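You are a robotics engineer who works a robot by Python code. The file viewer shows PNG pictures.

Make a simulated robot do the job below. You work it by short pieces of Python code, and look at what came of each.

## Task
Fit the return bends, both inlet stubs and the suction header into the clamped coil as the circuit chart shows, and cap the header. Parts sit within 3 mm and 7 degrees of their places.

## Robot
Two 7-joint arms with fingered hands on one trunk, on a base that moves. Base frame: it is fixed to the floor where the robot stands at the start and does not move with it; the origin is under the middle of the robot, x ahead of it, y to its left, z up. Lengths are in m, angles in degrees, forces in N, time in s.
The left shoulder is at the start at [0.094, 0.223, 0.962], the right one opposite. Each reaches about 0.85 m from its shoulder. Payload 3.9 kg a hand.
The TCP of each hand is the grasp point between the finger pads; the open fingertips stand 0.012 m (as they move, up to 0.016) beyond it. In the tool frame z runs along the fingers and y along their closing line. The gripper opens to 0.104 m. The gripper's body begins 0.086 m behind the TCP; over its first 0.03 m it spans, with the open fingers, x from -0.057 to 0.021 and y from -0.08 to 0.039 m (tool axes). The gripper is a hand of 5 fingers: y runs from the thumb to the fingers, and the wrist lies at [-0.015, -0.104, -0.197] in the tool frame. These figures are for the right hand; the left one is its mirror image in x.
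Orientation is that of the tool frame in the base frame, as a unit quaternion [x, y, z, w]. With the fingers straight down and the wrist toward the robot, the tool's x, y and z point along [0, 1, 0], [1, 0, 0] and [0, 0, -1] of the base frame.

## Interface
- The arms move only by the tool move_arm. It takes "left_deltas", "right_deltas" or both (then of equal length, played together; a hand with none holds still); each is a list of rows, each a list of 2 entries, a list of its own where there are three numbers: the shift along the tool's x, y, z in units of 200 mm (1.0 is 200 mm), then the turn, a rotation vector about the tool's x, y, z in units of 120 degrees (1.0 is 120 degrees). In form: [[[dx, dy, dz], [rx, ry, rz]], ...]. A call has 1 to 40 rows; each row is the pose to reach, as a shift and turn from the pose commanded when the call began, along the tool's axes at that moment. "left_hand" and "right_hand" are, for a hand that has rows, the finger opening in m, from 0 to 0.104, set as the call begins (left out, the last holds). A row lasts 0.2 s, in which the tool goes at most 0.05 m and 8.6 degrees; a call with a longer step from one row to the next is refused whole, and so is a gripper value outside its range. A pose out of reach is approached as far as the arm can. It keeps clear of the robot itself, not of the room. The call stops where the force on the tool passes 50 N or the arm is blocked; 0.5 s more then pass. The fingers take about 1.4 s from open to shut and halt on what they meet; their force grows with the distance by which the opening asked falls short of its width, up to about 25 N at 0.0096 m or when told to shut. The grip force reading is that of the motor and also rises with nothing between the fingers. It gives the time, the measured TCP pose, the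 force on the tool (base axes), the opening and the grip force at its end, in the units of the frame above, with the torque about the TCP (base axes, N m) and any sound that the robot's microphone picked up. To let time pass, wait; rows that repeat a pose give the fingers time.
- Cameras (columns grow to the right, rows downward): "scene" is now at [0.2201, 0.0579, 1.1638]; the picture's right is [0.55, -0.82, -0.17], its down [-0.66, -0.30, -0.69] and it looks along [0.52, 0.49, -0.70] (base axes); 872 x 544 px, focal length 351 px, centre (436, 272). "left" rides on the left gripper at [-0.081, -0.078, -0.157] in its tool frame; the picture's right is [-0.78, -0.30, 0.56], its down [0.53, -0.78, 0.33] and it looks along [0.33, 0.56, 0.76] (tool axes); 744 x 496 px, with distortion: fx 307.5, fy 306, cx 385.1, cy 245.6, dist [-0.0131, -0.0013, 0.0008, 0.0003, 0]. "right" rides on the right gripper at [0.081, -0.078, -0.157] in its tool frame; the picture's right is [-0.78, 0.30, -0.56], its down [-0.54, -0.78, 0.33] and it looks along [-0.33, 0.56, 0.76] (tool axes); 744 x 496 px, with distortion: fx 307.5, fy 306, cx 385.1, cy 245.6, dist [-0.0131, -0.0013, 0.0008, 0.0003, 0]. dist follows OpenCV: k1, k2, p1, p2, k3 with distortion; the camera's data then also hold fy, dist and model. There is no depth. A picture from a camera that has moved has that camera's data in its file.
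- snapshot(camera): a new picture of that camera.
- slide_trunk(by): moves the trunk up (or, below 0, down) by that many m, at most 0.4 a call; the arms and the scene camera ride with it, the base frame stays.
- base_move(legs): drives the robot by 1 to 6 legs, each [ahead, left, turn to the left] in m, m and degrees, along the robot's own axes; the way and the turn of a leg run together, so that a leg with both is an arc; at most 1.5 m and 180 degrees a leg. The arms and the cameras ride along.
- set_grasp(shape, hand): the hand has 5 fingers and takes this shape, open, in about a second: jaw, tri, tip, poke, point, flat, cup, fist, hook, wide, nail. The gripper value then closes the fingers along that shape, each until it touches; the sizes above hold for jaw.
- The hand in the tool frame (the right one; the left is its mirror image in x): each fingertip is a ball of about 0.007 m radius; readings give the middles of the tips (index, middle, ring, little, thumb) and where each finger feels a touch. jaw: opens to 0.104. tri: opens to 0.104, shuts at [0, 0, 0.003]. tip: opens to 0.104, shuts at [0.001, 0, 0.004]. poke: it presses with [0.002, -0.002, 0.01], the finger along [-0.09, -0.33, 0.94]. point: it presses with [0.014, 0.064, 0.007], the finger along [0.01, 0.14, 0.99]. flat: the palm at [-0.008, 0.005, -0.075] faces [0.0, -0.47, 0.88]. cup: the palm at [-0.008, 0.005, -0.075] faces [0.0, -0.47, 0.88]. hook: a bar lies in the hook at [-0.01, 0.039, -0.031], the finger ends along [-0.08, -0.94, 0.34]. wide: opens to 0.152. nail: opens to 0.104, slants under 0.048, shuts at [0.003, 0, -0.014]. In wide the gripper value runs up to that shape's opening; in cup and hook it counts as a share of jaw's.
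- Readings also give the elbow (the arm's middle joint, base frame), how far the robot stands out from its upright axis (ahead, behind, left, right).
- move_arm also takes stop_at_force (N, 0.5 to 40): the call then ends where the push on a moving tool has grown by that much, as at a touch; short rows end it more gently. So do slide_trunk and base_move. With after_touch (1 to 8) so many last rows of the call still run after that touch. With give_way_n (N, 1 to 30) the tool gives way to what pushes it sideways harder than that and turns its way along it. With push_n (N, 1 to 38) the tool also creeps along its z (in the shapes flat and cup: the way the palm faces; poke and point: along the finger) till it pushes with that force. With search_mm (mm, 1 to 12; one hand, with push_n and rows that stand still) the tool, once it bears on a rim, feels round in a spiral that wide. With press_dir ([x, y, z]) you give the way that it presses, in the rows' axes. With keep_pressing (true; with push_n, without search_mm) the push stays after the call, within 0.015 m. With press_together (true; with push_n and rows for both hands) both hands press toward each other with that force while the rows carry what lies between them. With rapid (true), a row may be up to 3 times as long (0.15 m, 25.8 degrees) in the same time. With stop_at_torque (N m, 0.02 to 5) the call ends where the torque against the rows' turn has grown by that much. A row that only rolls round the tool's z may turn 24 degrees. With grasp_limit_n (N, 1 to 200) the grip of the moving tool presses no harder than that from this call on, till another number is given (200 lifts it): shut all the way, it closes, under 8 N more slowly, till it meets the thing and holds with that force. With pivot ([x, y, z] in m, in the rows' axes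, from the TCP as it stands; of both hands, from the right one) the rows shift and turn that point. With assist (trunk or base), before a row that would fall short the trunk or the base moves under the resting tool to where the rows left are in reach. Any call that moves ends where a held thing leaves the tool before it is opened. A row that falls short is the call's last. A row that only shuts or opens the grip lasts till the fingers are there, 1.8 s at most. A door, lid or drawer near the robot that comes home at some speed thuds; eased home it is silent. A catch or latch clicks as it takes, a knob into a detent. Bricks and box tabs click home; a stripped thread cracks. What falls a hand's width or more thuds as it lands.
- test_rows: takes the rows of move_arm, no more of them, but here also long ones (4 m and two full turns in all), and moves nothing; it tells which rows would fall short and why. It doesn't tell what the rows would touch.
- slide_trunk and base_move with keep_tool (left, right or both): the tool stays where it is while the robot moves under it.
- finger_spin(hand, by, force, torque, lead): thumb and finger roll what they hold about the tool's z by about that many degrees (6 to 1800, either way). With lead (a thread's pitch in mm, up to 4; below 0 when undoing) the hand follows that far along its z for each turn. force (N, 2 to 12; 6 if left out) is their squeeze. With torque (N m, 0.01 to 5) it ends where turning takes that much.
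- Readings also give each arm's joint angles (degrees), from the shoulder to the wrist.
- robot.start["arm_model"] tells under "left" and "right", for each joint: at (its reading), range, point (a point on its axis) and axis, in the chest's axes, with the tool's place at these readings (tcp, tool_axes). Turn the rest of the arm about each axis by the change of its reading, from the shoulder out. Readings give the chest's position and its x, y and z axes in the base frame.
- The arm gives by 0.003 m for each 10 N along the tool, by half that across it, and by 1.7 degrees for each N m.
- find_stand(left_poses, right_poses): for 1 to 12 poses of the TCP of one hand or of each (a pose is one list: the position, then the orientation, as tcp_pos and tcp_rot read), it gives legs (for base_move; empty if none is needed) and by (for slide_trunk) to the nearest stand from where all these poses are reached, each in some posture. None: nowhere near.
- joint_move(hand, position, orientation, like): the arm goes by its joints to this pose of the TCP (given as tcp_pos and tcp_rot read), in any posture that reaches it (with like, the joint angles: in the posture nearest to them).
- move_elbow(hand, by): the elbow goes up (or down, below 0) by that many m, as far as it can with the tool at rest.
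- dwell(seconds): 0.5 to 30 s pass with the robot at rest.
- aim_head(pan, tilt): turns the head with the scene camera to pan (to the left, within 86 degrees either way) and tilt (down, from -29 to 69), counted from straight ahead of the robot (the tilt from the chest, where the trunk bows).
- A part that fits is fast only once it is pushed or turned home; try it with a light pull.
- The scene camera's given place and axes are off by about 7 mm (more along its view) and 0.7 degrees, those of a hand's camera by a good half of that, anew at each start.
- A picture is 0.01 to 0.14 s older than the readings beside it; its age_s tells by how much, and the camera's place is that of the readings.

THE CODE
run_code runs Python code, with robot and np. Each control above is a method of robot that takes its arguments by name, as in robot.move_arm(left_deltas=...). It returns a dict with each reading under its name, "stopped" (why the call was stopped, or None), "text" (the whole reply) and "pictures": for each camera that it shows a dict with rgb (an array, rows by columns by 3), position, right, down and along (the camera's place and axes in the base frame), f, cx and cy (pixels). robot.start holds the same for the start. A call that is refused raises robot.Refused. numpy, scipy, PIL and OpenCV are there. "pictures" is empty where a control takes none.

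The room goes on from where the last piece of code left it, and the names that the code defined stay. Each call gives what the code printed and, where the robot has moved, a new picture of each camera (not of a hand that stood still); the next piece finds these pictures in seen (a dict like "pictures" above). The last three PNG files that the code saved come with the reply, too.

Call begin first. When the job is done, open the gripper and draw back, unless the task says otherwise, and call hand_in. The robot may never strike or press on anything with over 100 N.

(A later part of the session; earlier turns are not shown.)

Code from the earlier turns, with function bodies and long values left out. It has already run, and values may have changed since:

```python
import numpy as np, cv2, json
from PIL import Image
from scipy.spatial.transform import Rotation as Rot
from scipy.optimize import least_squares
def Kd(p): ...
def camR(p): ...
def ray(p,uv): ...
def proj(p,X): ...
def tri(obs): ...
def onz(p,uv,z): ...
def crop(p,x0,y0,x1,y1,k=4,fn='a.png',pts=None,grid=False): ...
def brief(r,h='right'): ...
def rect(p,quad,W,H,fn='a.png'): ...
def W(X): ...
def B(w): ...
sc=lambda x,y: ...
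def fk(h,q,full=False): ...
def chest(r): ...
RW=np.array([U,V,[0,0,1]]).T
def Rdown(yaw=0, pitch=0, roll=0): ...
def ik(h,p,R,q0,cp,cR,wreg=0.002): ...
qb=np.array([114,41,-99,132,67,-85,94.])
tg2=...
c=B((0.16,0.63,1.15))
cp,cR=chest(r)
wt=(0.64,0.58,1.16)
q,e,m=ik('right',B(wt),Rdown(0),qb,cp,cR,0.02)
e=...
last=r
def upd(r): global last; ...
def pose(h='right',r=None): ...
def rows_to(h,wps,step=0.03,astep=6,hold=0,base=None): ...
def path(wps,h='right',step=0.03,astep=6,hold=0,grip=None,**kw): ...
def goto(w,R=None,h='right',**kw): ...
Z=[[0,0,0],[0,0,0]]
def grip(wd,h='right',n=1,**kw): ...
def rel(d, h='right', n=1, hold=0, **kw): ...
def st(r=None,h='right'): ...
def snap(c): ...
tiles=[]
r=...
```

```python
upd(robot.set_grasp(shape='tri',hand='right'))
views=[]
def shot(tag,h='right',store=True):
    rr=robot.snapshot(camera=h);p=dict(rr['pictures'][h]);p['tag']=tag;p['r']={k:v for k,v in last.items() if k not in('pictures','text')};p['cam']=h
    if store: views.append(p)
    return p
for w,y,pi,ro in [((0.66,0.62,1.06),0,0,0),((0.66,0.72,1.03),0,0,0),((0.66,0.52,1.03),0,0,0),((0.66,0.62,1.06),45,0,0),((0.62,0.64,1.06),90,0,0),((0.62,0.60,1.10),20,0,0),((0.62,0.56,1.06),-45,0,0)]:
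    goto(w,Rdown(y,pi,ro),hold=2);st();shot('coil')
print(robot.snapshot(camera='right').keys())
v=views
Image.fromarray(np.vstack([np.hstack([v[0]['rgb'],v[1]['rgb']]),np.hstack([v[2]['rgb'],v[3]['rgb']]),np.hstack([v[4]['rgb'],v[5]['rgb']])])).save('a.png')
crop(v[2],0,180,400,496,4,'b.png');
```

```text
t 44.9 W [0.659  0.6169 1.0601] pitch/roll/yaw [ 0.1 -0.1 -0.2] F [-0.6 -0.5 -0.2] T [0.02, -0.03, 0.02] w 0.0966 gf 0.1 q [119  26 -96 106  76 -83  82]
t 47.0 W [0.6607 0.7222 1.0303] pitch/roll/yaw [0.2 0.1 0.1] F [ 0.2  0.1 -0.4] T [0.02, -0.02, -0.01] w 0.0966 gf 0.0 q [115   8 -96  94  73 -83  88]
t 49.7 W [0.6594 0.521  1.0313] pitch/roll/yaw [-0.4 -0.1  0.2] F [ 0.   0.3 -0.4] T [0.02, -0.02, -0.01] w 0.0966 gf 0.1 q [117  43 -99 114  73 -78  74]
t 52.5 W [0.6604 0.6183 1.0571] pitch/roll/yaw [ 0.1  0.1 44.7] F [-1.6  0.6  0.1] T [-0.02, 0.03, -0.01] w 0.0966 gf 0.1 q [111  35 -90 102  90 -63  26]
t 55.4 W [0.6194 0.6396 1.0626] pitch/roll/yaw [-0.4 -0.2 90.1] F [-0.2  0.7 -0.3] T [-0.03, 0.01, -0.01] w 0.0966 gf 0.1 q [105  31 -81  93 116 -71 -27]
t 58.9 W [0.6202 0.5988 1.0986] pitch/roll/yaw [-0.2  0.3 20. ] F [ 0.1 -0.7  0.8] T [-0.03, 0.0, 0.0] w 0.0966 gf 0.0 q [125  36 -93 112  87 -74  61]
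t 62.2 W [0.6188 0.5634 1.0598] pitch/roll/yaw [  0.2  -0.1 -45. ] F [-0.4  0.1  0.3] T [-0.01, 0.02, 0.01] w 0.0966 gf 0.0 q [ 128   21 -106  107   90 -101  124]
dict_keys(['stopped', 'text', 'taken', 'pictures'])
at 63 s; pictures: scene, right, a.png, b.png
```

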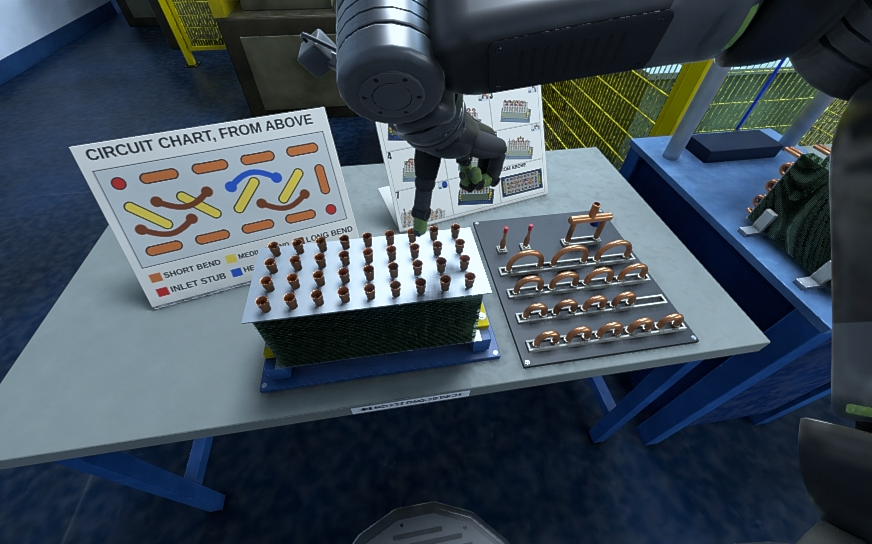

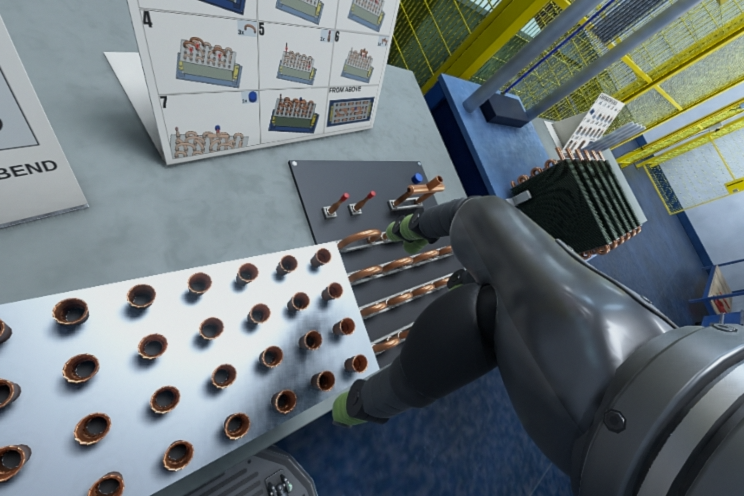

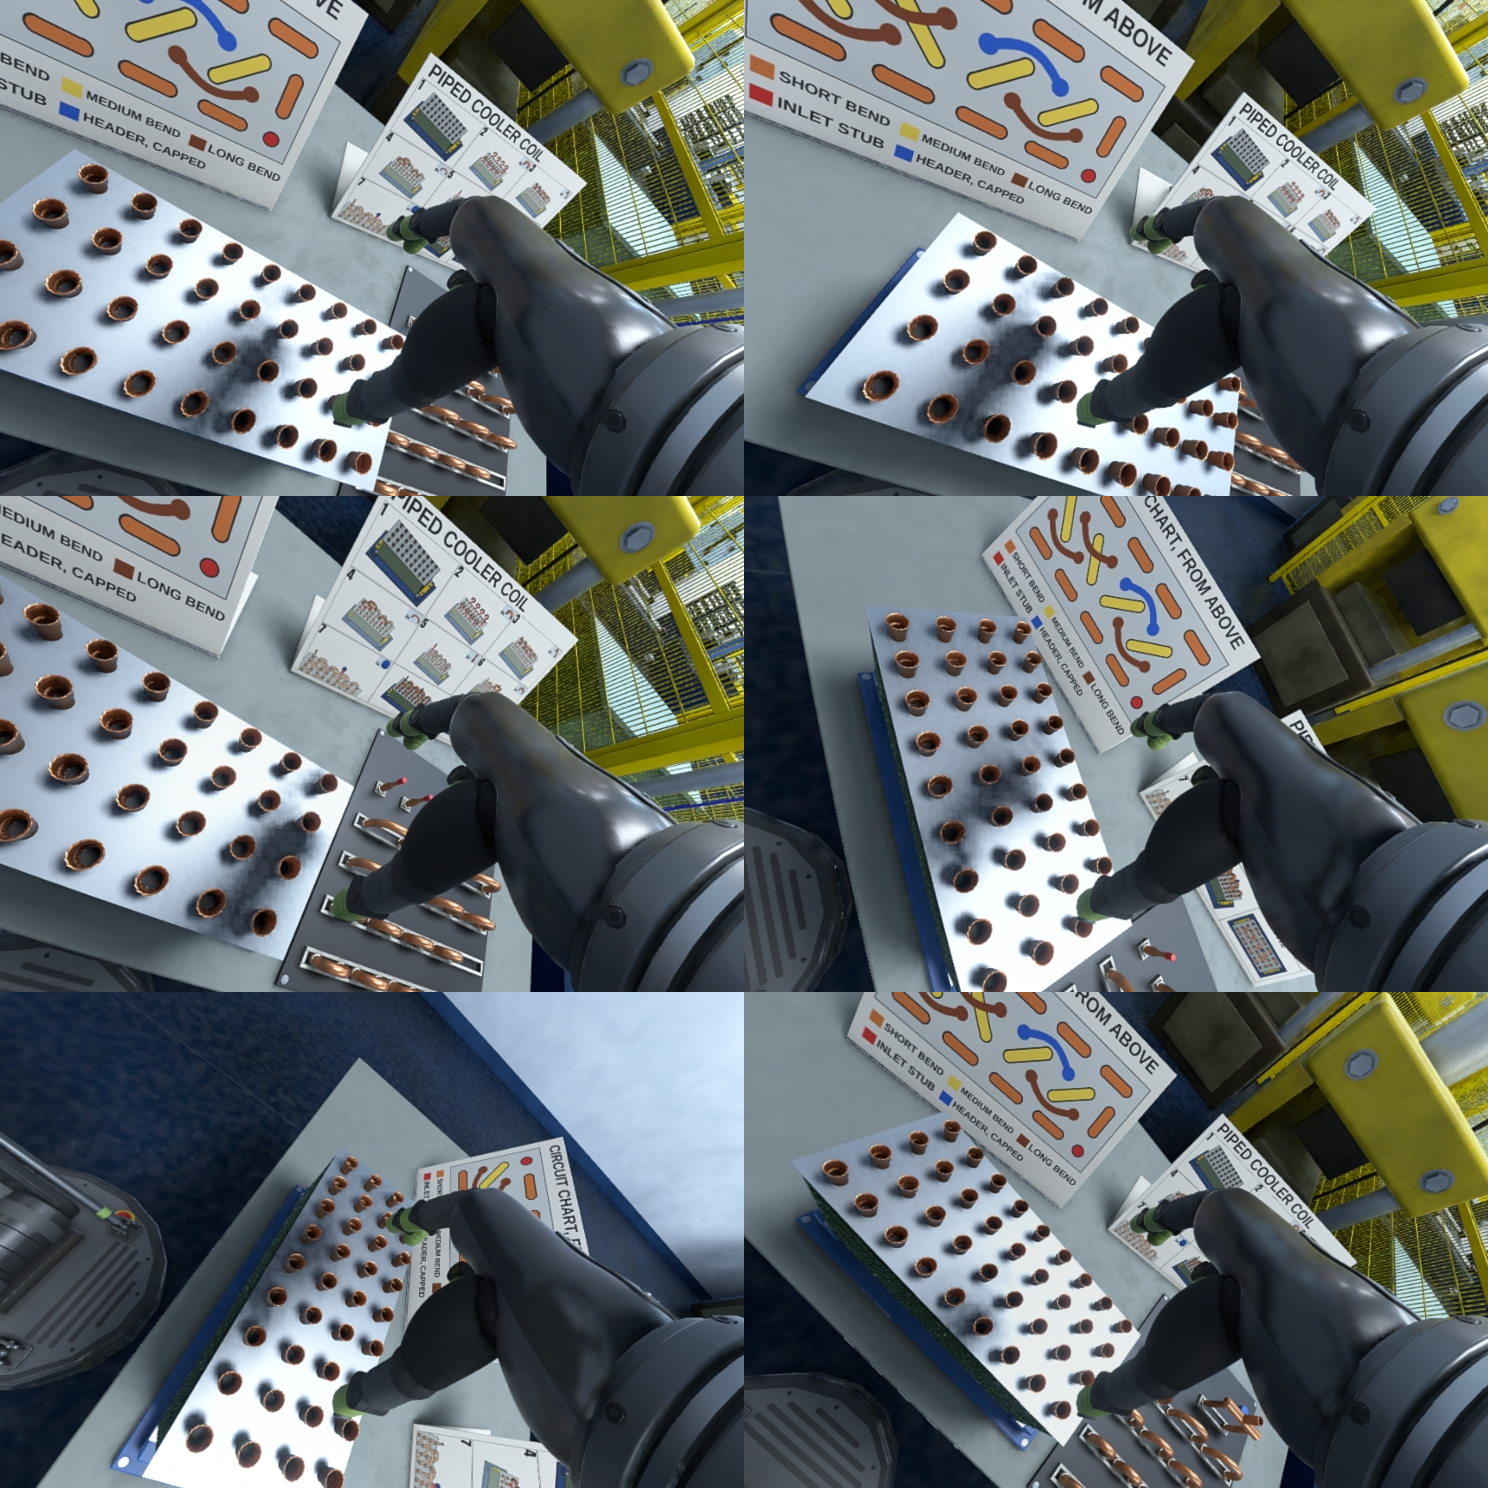

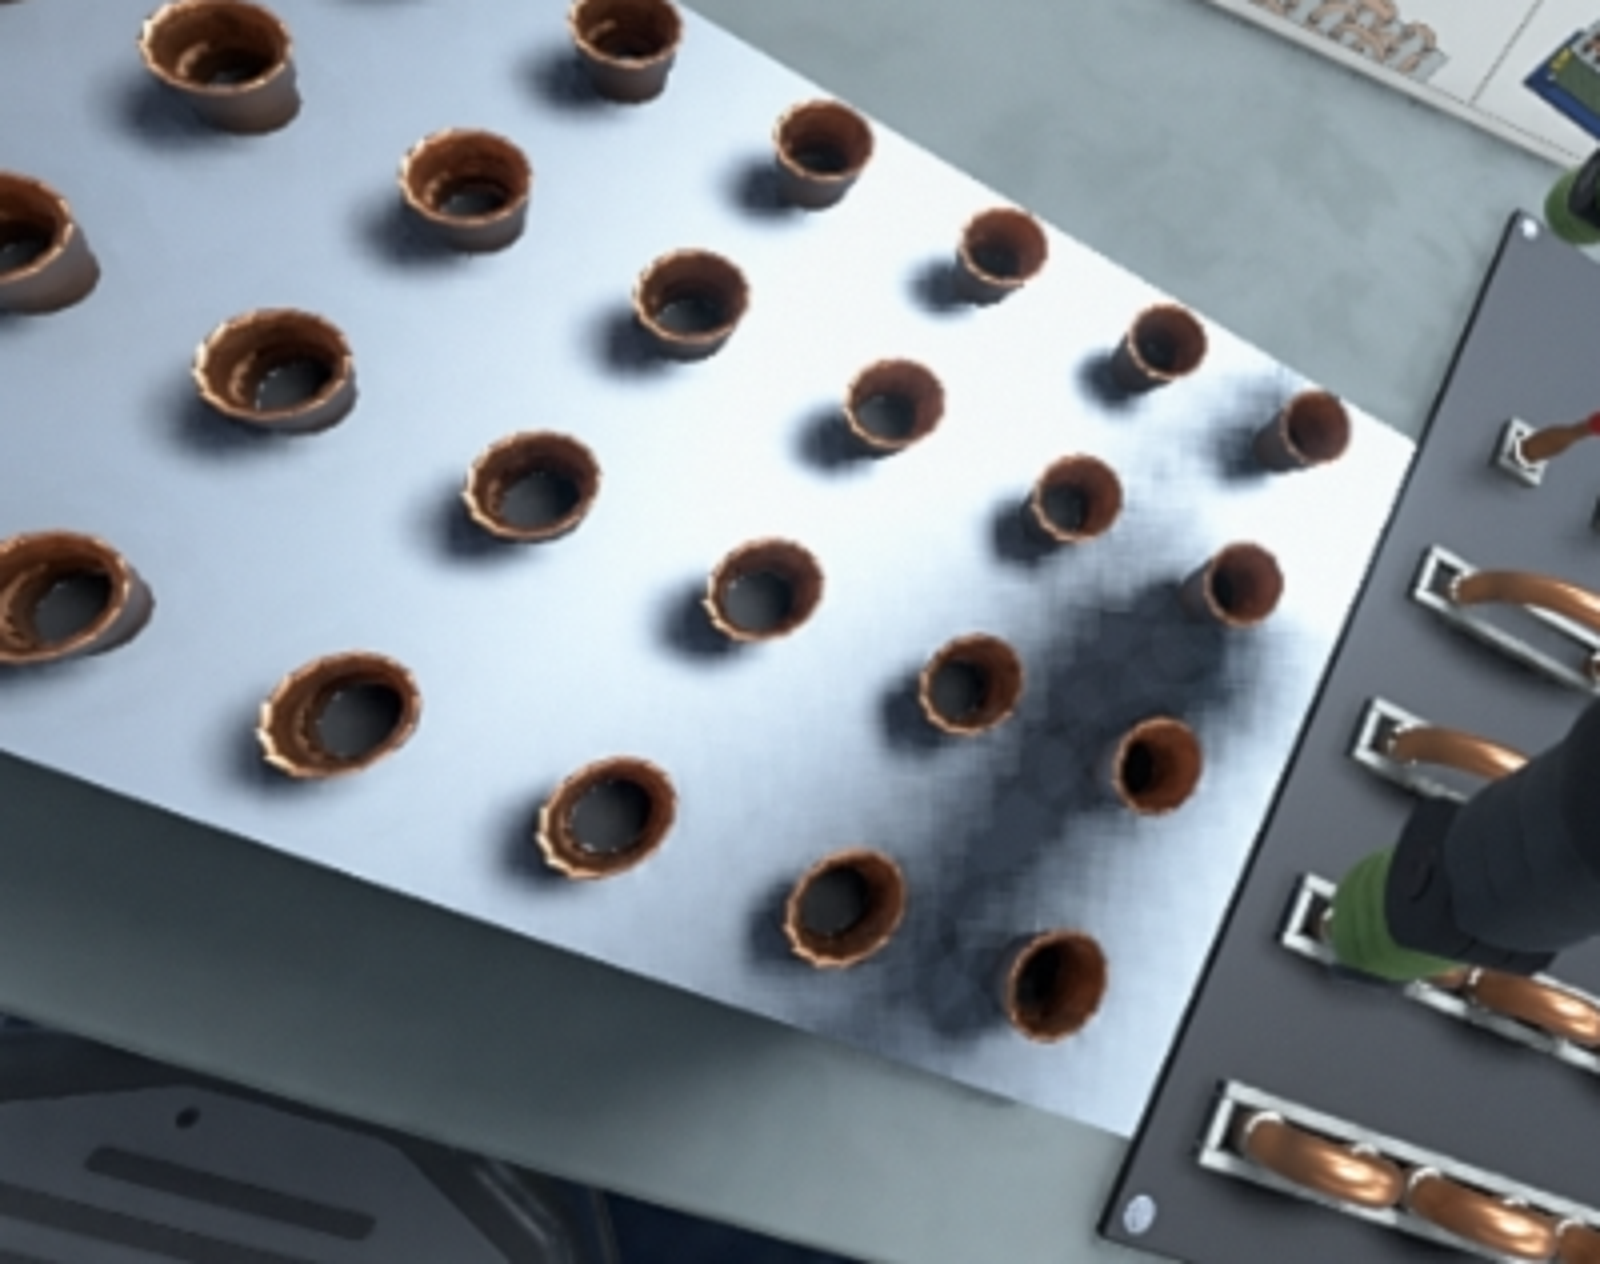

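```python
for w,y,pi,ro in [((0.68,0.58,1.08),0,25,0),((0.64,0.58,1.08),20,-15,0),((0.64,0.60,1.08),10,0,25),((0.66,0.56,1.10),20,10,-22)]:
    goto(w,Rdown(y,pi,ro),hold=3);st();shot('coil')
for w,y,pi,ro in [((0.68,0.40,1.06),0,0,0),((0.66,0.27,0.93),0,0,0),((0.62,0.17,0.90),0,0,0),((0.72,0.13,0.93),0,0,0),((0.78,0.20,0.95),0,0,0),((0.70,0.22,0.95),45,0,0)]:
    goto(w,Rdown(y,pi,ro),hold=3);st();shot('tray')
v=views[11:]
Image.fromarray(np.vstack([np.hstack([v[0]['rgb'],v[1]['rgb']]),np.hstack([v[2]['rgb'],v[3]['rgb']]),np.hstack([v[4]['rgb'],v[5]['rgb']])])).save('a.png')
```

```text
t 67.6 W [0.6807 0.5785 1.08  ] pitch/roll/yaw [25.2  0.2  0.1] F [ 0.7  0.3 -0.3] T [0.0, -0.02, 0.03] w 0.0966 gf 0.0 q [ 130   32 -112  122   50  -75  101]
t 70.6 W [0.6408 0.5808 1.0813] pitch/roll/yaw [-15.2   0.1  20.1] F [ 0.5 -0.4  0.6] T [0.02, -0.04, 0.0] w 0.0966 gf 0.0 q [ 127   30 -104   97  103  -75   46]
t 73.1 W [0.6404 0.5991 1.0788] pitch/roll/yaw [ 0.1 25.   9.8] F [-0.5  0.1  0.2] T [0.0, -0.02, 0.01] w 0.0966 gf 0.1 q [ 124   45 -103  114   88  -52   74]
t 76.2 W [0.6597 0.5598 1.1023] pitch/roll/yaw [  9.7 -22.2  20.2] F [ 0.3  0.4 -0.1] T [0.02, 0.03, 0.01] w 0.0966 gf 0.0 q [ 136   32 -111  116   72  -71   60]
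t 79.4 W [0.6787 0.4016 1.0589] pitch/roll/yaw [ 0.3  0.1 -0.2] F [-0.2 -1.2  0.5] T [0.02, -0.04, 0.01] w 0.0966 gf 0.1 q [ 132   57 -115  110   81  -67   56]
t 82.0 W [0.6613 0.2668 0.9294] pitch/roll/yaw [ 0.1  0.1 -0.2] F [0.1 0.2 0.9] T [-0.03, 0.02, 0.02] w 0.0966 gf 0.1 q [ 122   77 -122  109   71  -52   40]
t 84.1 W [0.6205 0.1714 0.8994] pitch/roll/yaw [0.1 0.1 0.2] F [-0.3 -0.6 -0.5] T [0.0, 0.01, -0.02] w 0.0966 gf 0.0 q [ 120   91 -121  104   77  -49   18]
t 86.2 W [0.7189 0.1317 0.9308] pitch/roll/yaw [-0.5  0.  -0. ] F [-0.7  0.4  0. ] T [-0.02, -0.02, -0.01] w 0.0966 gf 0.0 q [ 114   72 -118   76   96  -46    3]
t 88.4 W [0.7778 0.1994 0.949 ] pitch/roll/yaw [ 0.2 -0.1 -0.1] F [ 0.6  0.  -0.5] T [0.0, 0.0, 0.03] w 0.0966 gf 0.1 q [ 113   60 -118   71   95  -46   12]
t 91.6 W [0.7035 0.2197 0.9505] pitch/roll/yaw [-0.3  0.  45.2] F [-0.6 -0.6 -0.4] T [0.0, 0.0, -0.01] w 0.0966 gf 0.1 q [ 105   69 -104   73  122  -61  -49]
at 92 s; pictures: scene, right, a.png
```

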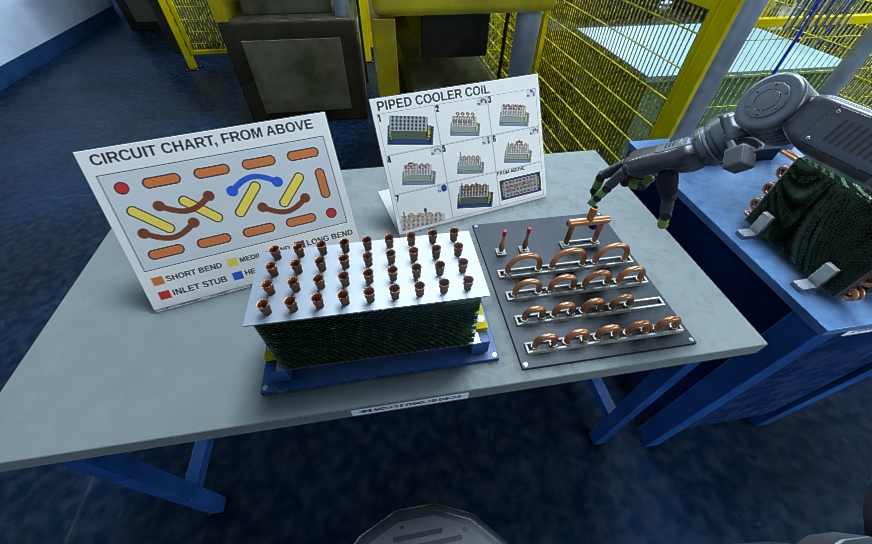

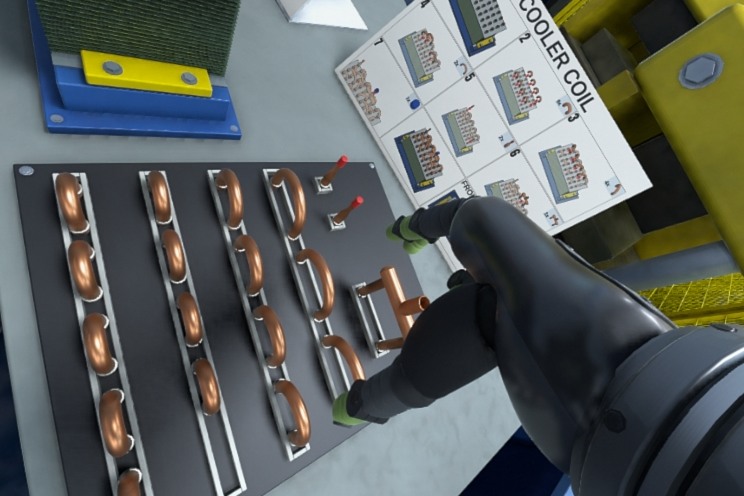

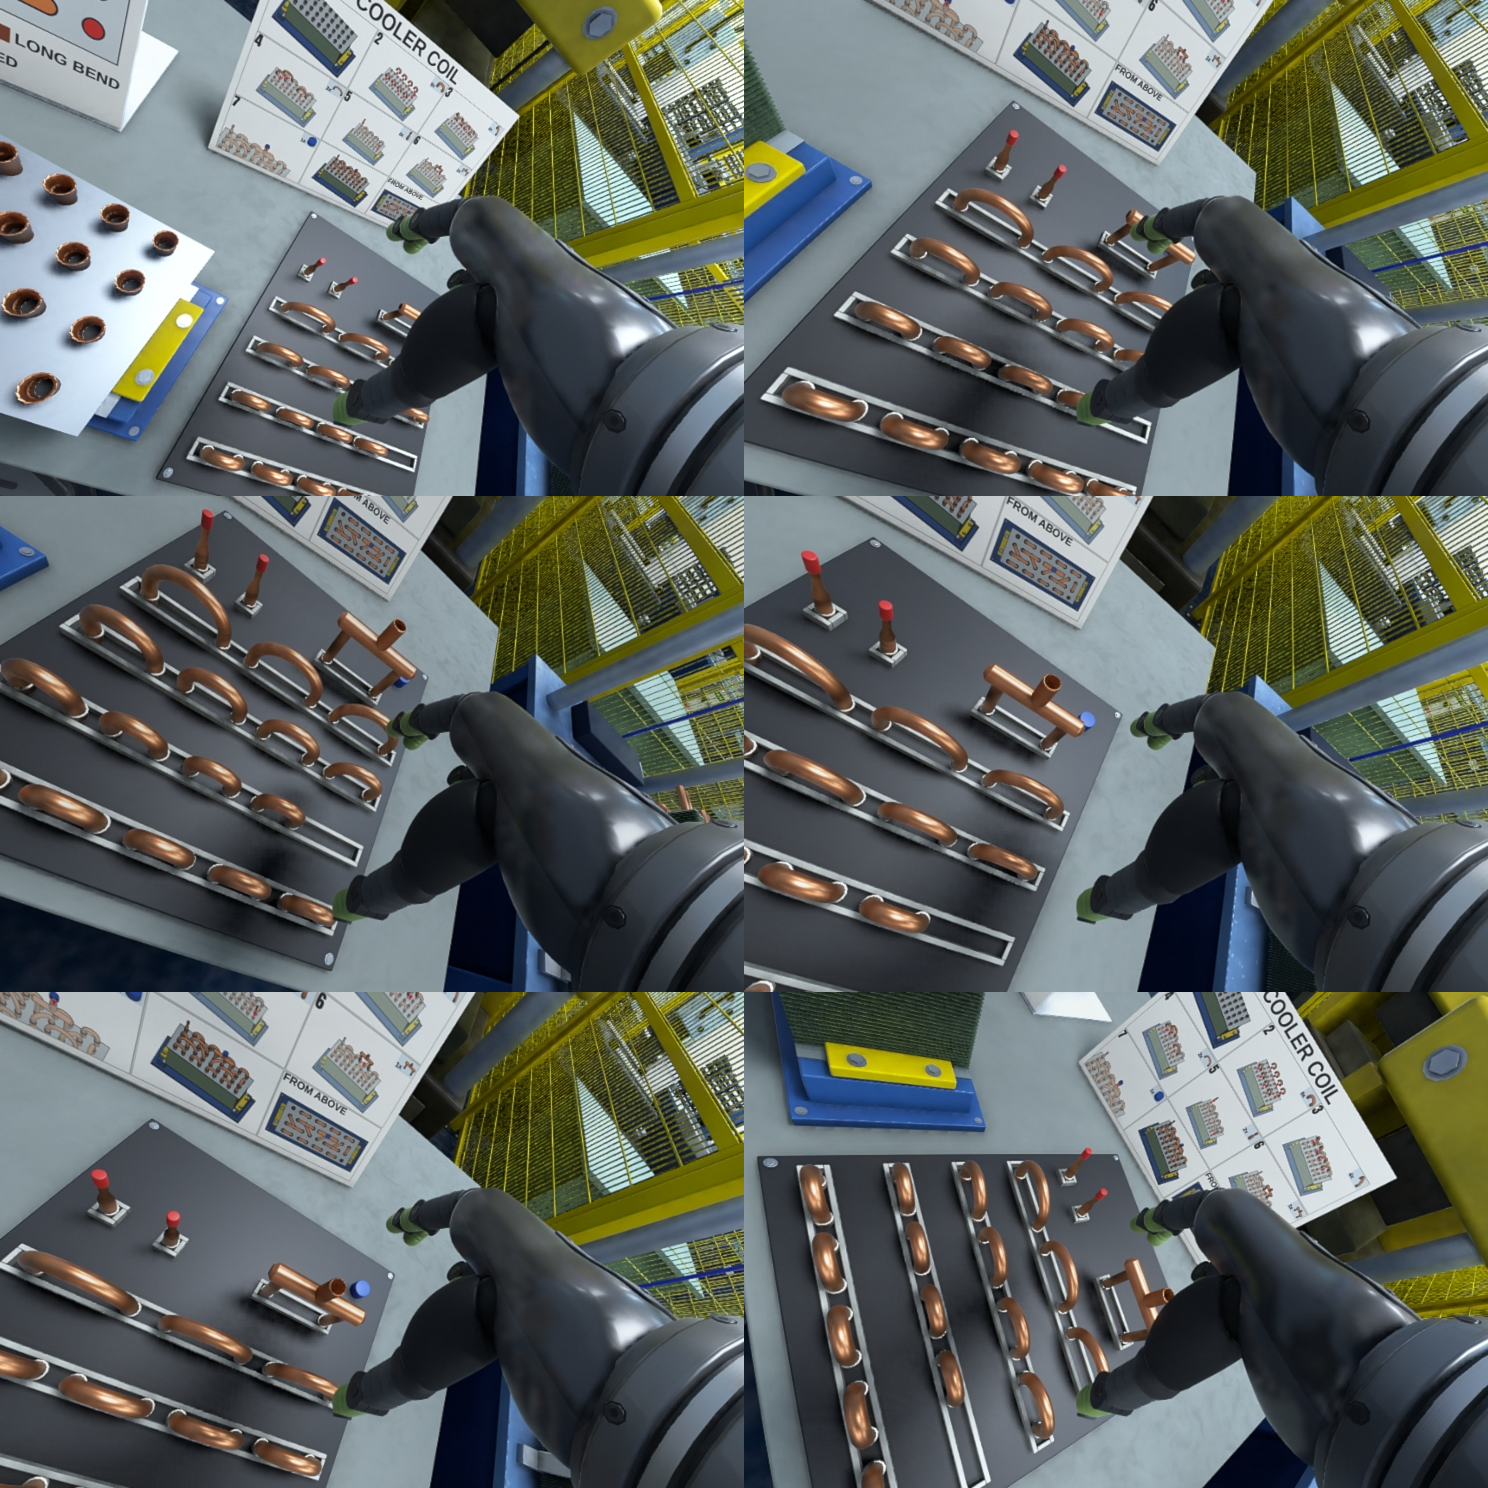

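```python
rect(views[15],[(284,66),(383,126),(350,183),(258,133)],1200,800,'b.png')
def fproj(p,X):
    # fast projection, X (...,3) in base frame
    c=(X-p['position'])@camR(p);x=c[...,0]/c[...,2];y=c[...,1]/c[...,2]
    k1,k2,p1,p2,k3=p.get('dist',np.zeros(5));r2=x*x+y*y;f=1+k1*r2+k2*r2*r2
    xd=x*f+2*p1*x*y+p2*(r2+2*x*x);yd=y*f+p1*(r2+2*y*y)+2*p2*x*y
    return np.stack([p['f']*xd+p['cx'],p.get('fy',p['f'])*yd+p['cy']],-1)
def ortho(p,u0,u1,v0,v1,z,res=0.0004):
    us=np.arange(u1,u0,-res);vs=np.arange(v1,v0,-res)
    G=np.stack([us[:,None]+0*vs,vs+0*us[:,None],z+0*us[:,None]*vs],-1)
    uv=fproj(p,B(G)).astype(np.float32)
    return cv2.remap(p['rgb'],uv[...,0],uv[...,1],cv2.INTER_CUBIC)
tl=[]
for p in views[:12]:
    o=ortho(p,0.55,0.70,0.51,0.84,0.968,0.0006)
    for i in range(9):
        for j in range(4):
            cv2.circle(o,(int((0.84-(0.815-0.034*i))/0.0006),int((0.70-(0.675-0.034*j))/0.0006)),13,(0,255,0),1)
    tl.append(o)
Image.fromarray(np.vstack([np.hstack(tl[3*k:3*k+3]) for k in range(4)])).save('a.png')
```

```text
at 92 s; pictures: b.png, a.png
```

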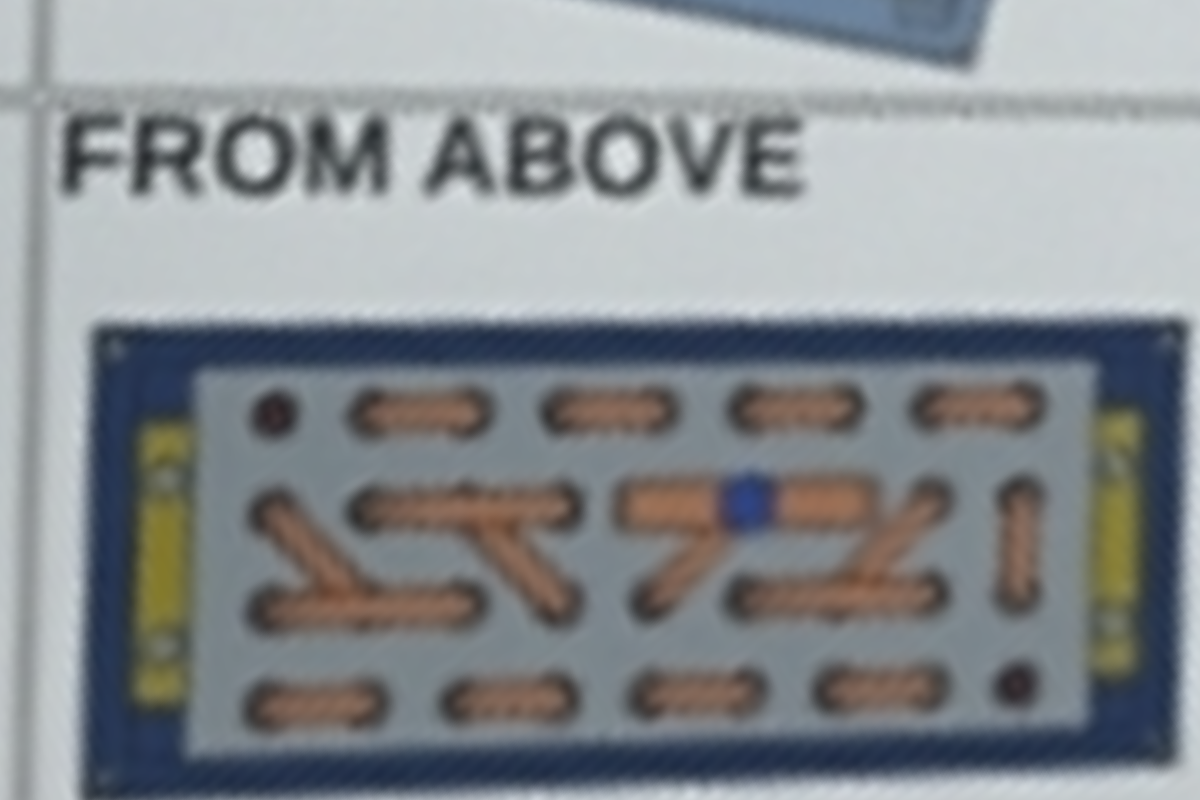

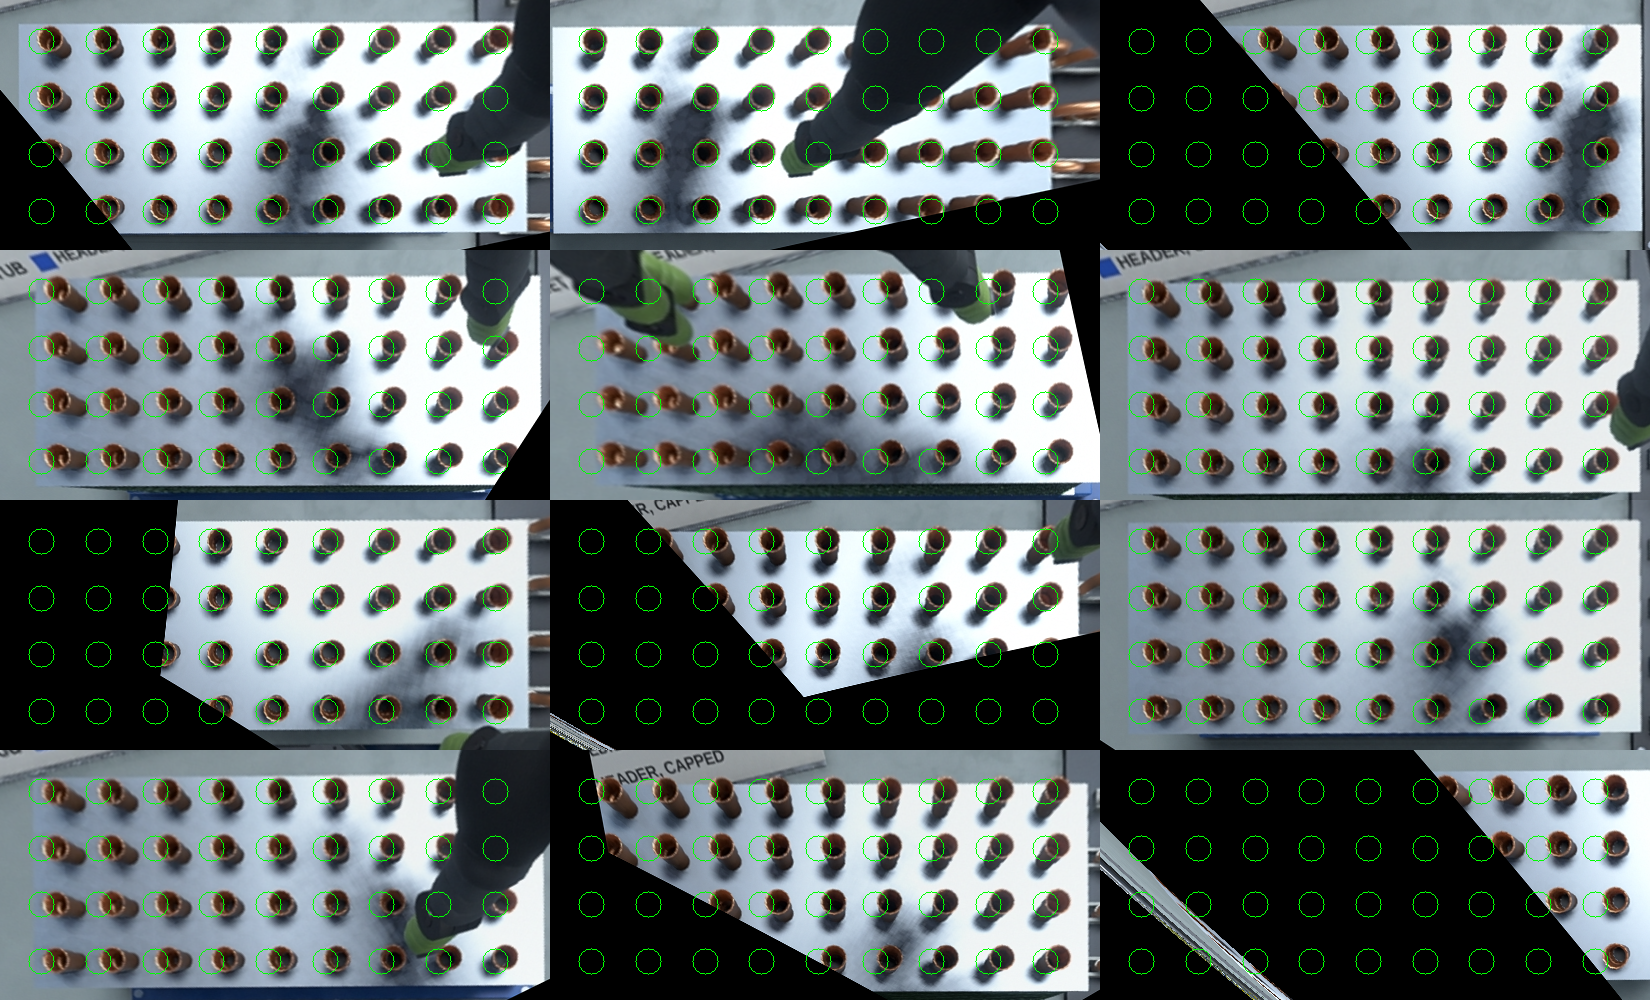

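```python
from scipy.ndimage import map_coordinates, gaussian_filter
def redness(p):
    if 'red' not in p:
        im=p['rgb'].astype(np.float32)
        p['red']=gaussian_filter((im[...,0]-im[...,2])/(im.sum(2)/3+40),0.5)
        p['lum']=gaussian_filter(im.mean(2),0.4)
    return p['red']
def samp(img,uv): return map_coordinates(img,[uv[...,1],uv[...,0]],order=1,mode='nearest')
handpoly=np.array([(325,430),(325,385),(385,335),(425,285),(440,258),(380,262),(380,205),(460,188),(520,195),(744,300),(744,496),(560,496),(490,380),(400,425)])
hm=np.zeros((496,744),np.uint8);cv2.fillPoly(hm,[handpoly.astype(np.int32)],1)
def moved(p,d):
    # d: rotvec(3, base, about camera), shift(3, base)
    q={k:v for k,v in p.items()};R=Rot.from_rotvec(d[:3]).as_matrix()@camR(p)
    q['right'],q['down'],q['along']=R.T;q['position']=p['position']+d[3:6];return q
def grid(g):
    u0,v0,z,yaw,pit=g[:5];c,s_=np.cos(yaw),np.sin(yaw);out=np.zeros((9,4,3))
    for i in range(9):
        for j in range(4):
            a=(1.5-j)*pit;b=(4-i)*pit;out[i,j]=(u0+c*a-s_*b,v0+s_*a+c*b,z)
    return out
ang=np.radians(np.arange(0,360,10));circ=np.stack([np.cos(ang),np.sin(ang),0*ang],-1)
def visible(p,Xb,m=hm,bd=8):
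    c=(Xb-p['position'])@camR(p)
    if c[2]<0.03 or np.hypot(c[0],c[1])/c[2]>1.6: return False
    x,y=fproj(p,Xb)
    if not(bd<x<p['rgb'].shape[1]-bd and bd<y<p['rgb'].shape[0]-bd): return False
    return m is None or not m[max(0,int(y)-bd):int(y)+bd,max(0,int(x)-bd):int(x)+bd].any()
def farmask(p,Xb,lim=-0.1):
    d=Xb-p['position'];t=np.hypot(d[0],d[1])/abs(d[2]);d[2]=0;d/=np.linalg.norm(d)
    return (circ@d>lim) if t>0.15 else np.ones(len(circ),bool)
def coarse(p,Gw,rad=0.0078,rg=0.013,m=hm):
    red=redness(p);obs=[]
    o=np.arange(-rg,rg+1e-9,0.0005);O=np.stack([o[:,None]+0*o,o+0*o[:,None],0*o[:,None]*o],-1)
    for i in range(9):
        for j in range(4):
            X=B(Gw[i,j])
            if not visible(p,X,m,16): continue
            c=circ[farmask(p,X,-0.3)]
            sc=(samp(red,fproj(p,X+O[:,:,None]+c*(rad-0.001)))-samp(red,fproj(p,X+O[:,:,None]+c*(rad+0.001)))).mean(-1)
            k=np.unravel_index(sc.argmax(),sc.shape);obs.append((i,j,fproj(p,X+O[k])))
    return obs
g0=np.array([0.626,0.674,0.968,0,0.034]);G0=grid(g0)
PN=[]
for k,p in enumerate(views[:12]):
    ob=coarse(p,G0);X=B(np.array([G0[i,j] for i,j,_ in ob]));uv=np.array([o[2] for o in ob])
    o=least_squares(lambda d:(fproj(moved(p,d),X)-uv).ravel(),np.zeros(6),loss='soft_l1',f_scale=0.5,x_scale=0.01)
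    res=np.linalg.norm(o.fun.reshape(-1,2),axis=1);PN.append(moved(p,o.x))
    print(k,len(ob),'med',np.median(res).round(2),'rot(cam,deg)',np.degrees(o.x[:3]@camR(p)).round(2),'shift W mm',(W(o.x[3:])*1000).round(1),'age',p['age_s'])
```

```text
0 27 med 0.34 rot(cam,deg) [-0.12  0.13  0.12] shift W mm [-0.9 -0.2  3.1] age 0.022
1 19 med 0.34 rot(cam,deg) [0.   0.24 0.31] shift W mm [-1.2 -3.   4.6] age 0.037
2 22 med 0.3 rot(cam,deg) [-0.42  0.19 -0.1 ] shift W mm [-0.5  4.1  5.2] age 0.051
3 31 med 0.3 rot(cam,deg) [0.14 0.36 0.16] shift W mm [-3.8  1.9  3.4] age 0.044
4 21 med 0.36 rot(cam,deg) [0.15 0.79 0.09] shift W mm [-6.4  1.7  1.4] age 0.047
5 32 med 0.3 rot(cam,deg) [-0.11  0.1   0.26] shift W mm [0.6 2.5 3.7] age 0.028
6 21 med 0.36 rot(cam,deg) [-0.03  0.37  0.18] shift W mm [0.4 0.8 4.4] age 0.032
7 15 med 0.32 rot(cam,deg) [-0.28  0.09  0.1 ] shift W mm [-1.3  0.5  5.1] age 0.048
8 35 med 0.37 rot(cam,deg) [-0.17  0.14  0.21] shift W mm [-1.4  3.2  3.4] age 0.048
9 26 med 0.25 rot(cam,deg) [-0.29  0.66  0.03] shift W mm [-0.9  4.6  6.3] age 0.021
10 26 med 0.36 rot(cam,deg) [0.1  0.29 0.21] shift W mm [-2.6  3.4  2.9] age 0.035
11 7 med 0.39 rot(cam,deg) [0.05 0.93 0.25] shift W mm [-4.7  9.3  3.3] age 0.025
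at 92 s; pictures: none, as the robot has not moved
```

```python
def edges(p,Gw,rad,rg=0.0015,m=hm,skip=()):
    red=redness(p);lum=p['lum'];out=[]
    t=np.arange(-rg,rg+1e-9,0.0001)
    for i in range(9):
        for j in range(4):
            X=B(Gw[i,j])
            if (i,j) in skip or not visible(p,X,m,14): continue
            c=circ[farmask(p,X,-0.05)]
            P3=X+c[:,None]*(rad+t)[None,:,None]
            d=0.0004
            g=samp(red,fproj(p,P3-c[:,None]*d))-samp(red,fproj(p,P3+c[:,None]*d))
            k=g.argmax(1);ok=(k>0)&(k<len(t)-1)&(g.max(1)>0.08)
            if ok.sum()<0.6*len(c): continue
            for a in np.where(ok)[0]: out.append((i,j,*fproj(p,P3[a,k[a]])))
    return np.array(out)
def corr(p,e):
    # e: rotvec in camera axes, shift in camera axes
    R=camR(p);return moved(p,np.r_[R@e[:3],R@e[3:6]])
def undist(p,uv):
    K,d=Kd(p);n=cv2.undistortPoints(np.array(uv,float).reshape(-1,1,2),K,d).reshape(-1,2);return np.c_[n,np.ones(len(n))]
def rimres(p,E,N,Gw,rad):
    X=B(Gw[E[:,0].astype(int),E[:,1].astype(int)]);v=N@camR(p).T;o=p['position']
    Q=o+v*((X[:,2]-o[2])/v[:,2])[:,None]
    return (np.linalg.norm(Q-X,axis=1)-rad)*1000*0.22/np.linalg.norm(X-o,axis=1)
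EG=[edges(p,G0,0.0078) for p in PN];NG=[undist(p,E[:,2:]) for p,E in zip(PN,EG)]
print([len(E) for E in EG])
n=12
def fBA(x,sp=0.001,sr=np.radians(0.15)):
    g=x[:6];e=x[6:12];Gw=grid(g);out=[]
    for k in range(n):
        d=x[12+6*k:18+6*k];p=moved(corr(views[k],e),d)
        rr=rimres(p,EG[k],NG[k],Gw,g[5])/0.25;out.append(np.sign(rr)*np.sqrt(2*(np.sqrt(1+rr*rr)-1))*0.4)
        out.append(np.r_[d[:3]/sr,d[3:]/sp])
    out.append(np.r_[e[:3]/0.01,e[3:]/0.005])
    return np.concatenate(out)
x=np.r_[g0,0.0078,np.zeros(6+6*n)]
o=least_squares(fBA,x,x_scale=0.001,max_nfev=40);x=o.x
print('grid',x[:6],np.degrees(x[3]),'cam rot',np.degrees(x[6:9]),'cam shift',x[9:12]*1000)
for k in range(n):
    d=x[12+6*k:18+6*k];print(k,np.degrees(W(d[:3])).round(2),(W(d[3:])*1000).round(1),np.median(abs(rimres(moved(corr(views[k],x[6:12]),d),EG[k],NG[k],grid(x),x[5]))).round(2),views[k]['r']['chest position'])
```

```text
[512, 389, 460, 566, 379, 395, 440, 269, 617, 476, 435, 152]
grid [0.6297 0.676  0.9619 0.0039 0.0349 0.0074] 0.22615778075638604 cam rot [0.2479 0.3753 0.0365] cam shift [-1.0047 -3.0401 -3.8304]
0 [0.01 0.07 0.02] [-0.  -0.8 -0.9] 0.14 [0.0647, 0.6711, 1.1322]
1 [-0.07  0.03 -0.09] [ 0.3 -0.3 -0.3] 0.15 [0.0648, 0.6714, 1.1322]
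2 [0.01 0.02 0.06] [-0.3 -0.3 -0.5] 0.15 [0.0641, 0.6708, 1.1345]
3 [0.03 0.02 0.07] [ 0.1 -0.5 -0.1] 0.19 [0.064, 0.6712, 1.1362]
4 [ 0.14 -0.04 -0.07] [-0.2  0.5 -1.1] 0.21 [0.0652, 0.6708, 1.1295]
5 [ 0.02 -0.    0.  ] [0.5 0.3 0.9] 0.17 [0.0648, 0.6707, 1.1296]
6 [-0.02 -0.04 -0.02] [0.6 0.7 0. ] 0.14 [0.063, 0.6709, 1.1354]
7 [-0.04  0.05  0.02] [-0.4 -0.9  0. ] 0.11 [0.0641, 0.6704, 1.1347]
8 [-0.02  0.07 -0.03] [-0.1  0.3  0.8] 0.18 [0.0627, 0.6707, 1.1358]
9 [-0.02  0.02  0.01] [-0.1  0.2  1.1] 0.15 [0.0649, 0.6708, 1.1315]
10 [ 0.04 -0.06  0.05] [-0.4  0.4  0.6] 0.13 [0.0636, 0.6711, 1.1342]
11 [ 0.02 -0.01  0.01] [ 0.1  0.4 -0.5] 0.11 [0.0638, 0.6696, 1.1349]
at 92 s; pictures: none, as the robot has not moved
```

```python
def f2(y): return fBA(np.r_[y[:4],0.035,y[4:]])
o=least_squares(f2,np.r_[x[:4],x[5:]],x_scale=0.001,max_nfev=30);x=np.r_[o.x[:4],0.035,o.x[4:]]
print('grid',x[:6],np.degrees(x[3]),'cam rot',np.degrees(x[6:9]),'cam shift',x[9:12]*1000)
gfit=x[:6].copy();ER=x[6:12].copy();G=grid(gfit);xBA=x.copy()
print(G[0,0],G[8,3])
TV=[corr(p,ER) for p in views[11:17]]
crop(TV[2],0,0,440,450,4,'a.png');crop(TV[3],20,30,400,300,5,'b.png');
```

```text
grid [0.6297 0.6761 0.9615 0.004  0.035  0.0074] 0.22693489056180188 cam rot [0.2484 0.3777 0.0351] cam shift [-1.0442 -3.1066 -4.037 ]
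[0.6817 0.8163 0.9615] [0.5778 0.5359 0.9615]
at 92 s; pictures: a.png, b.png
```

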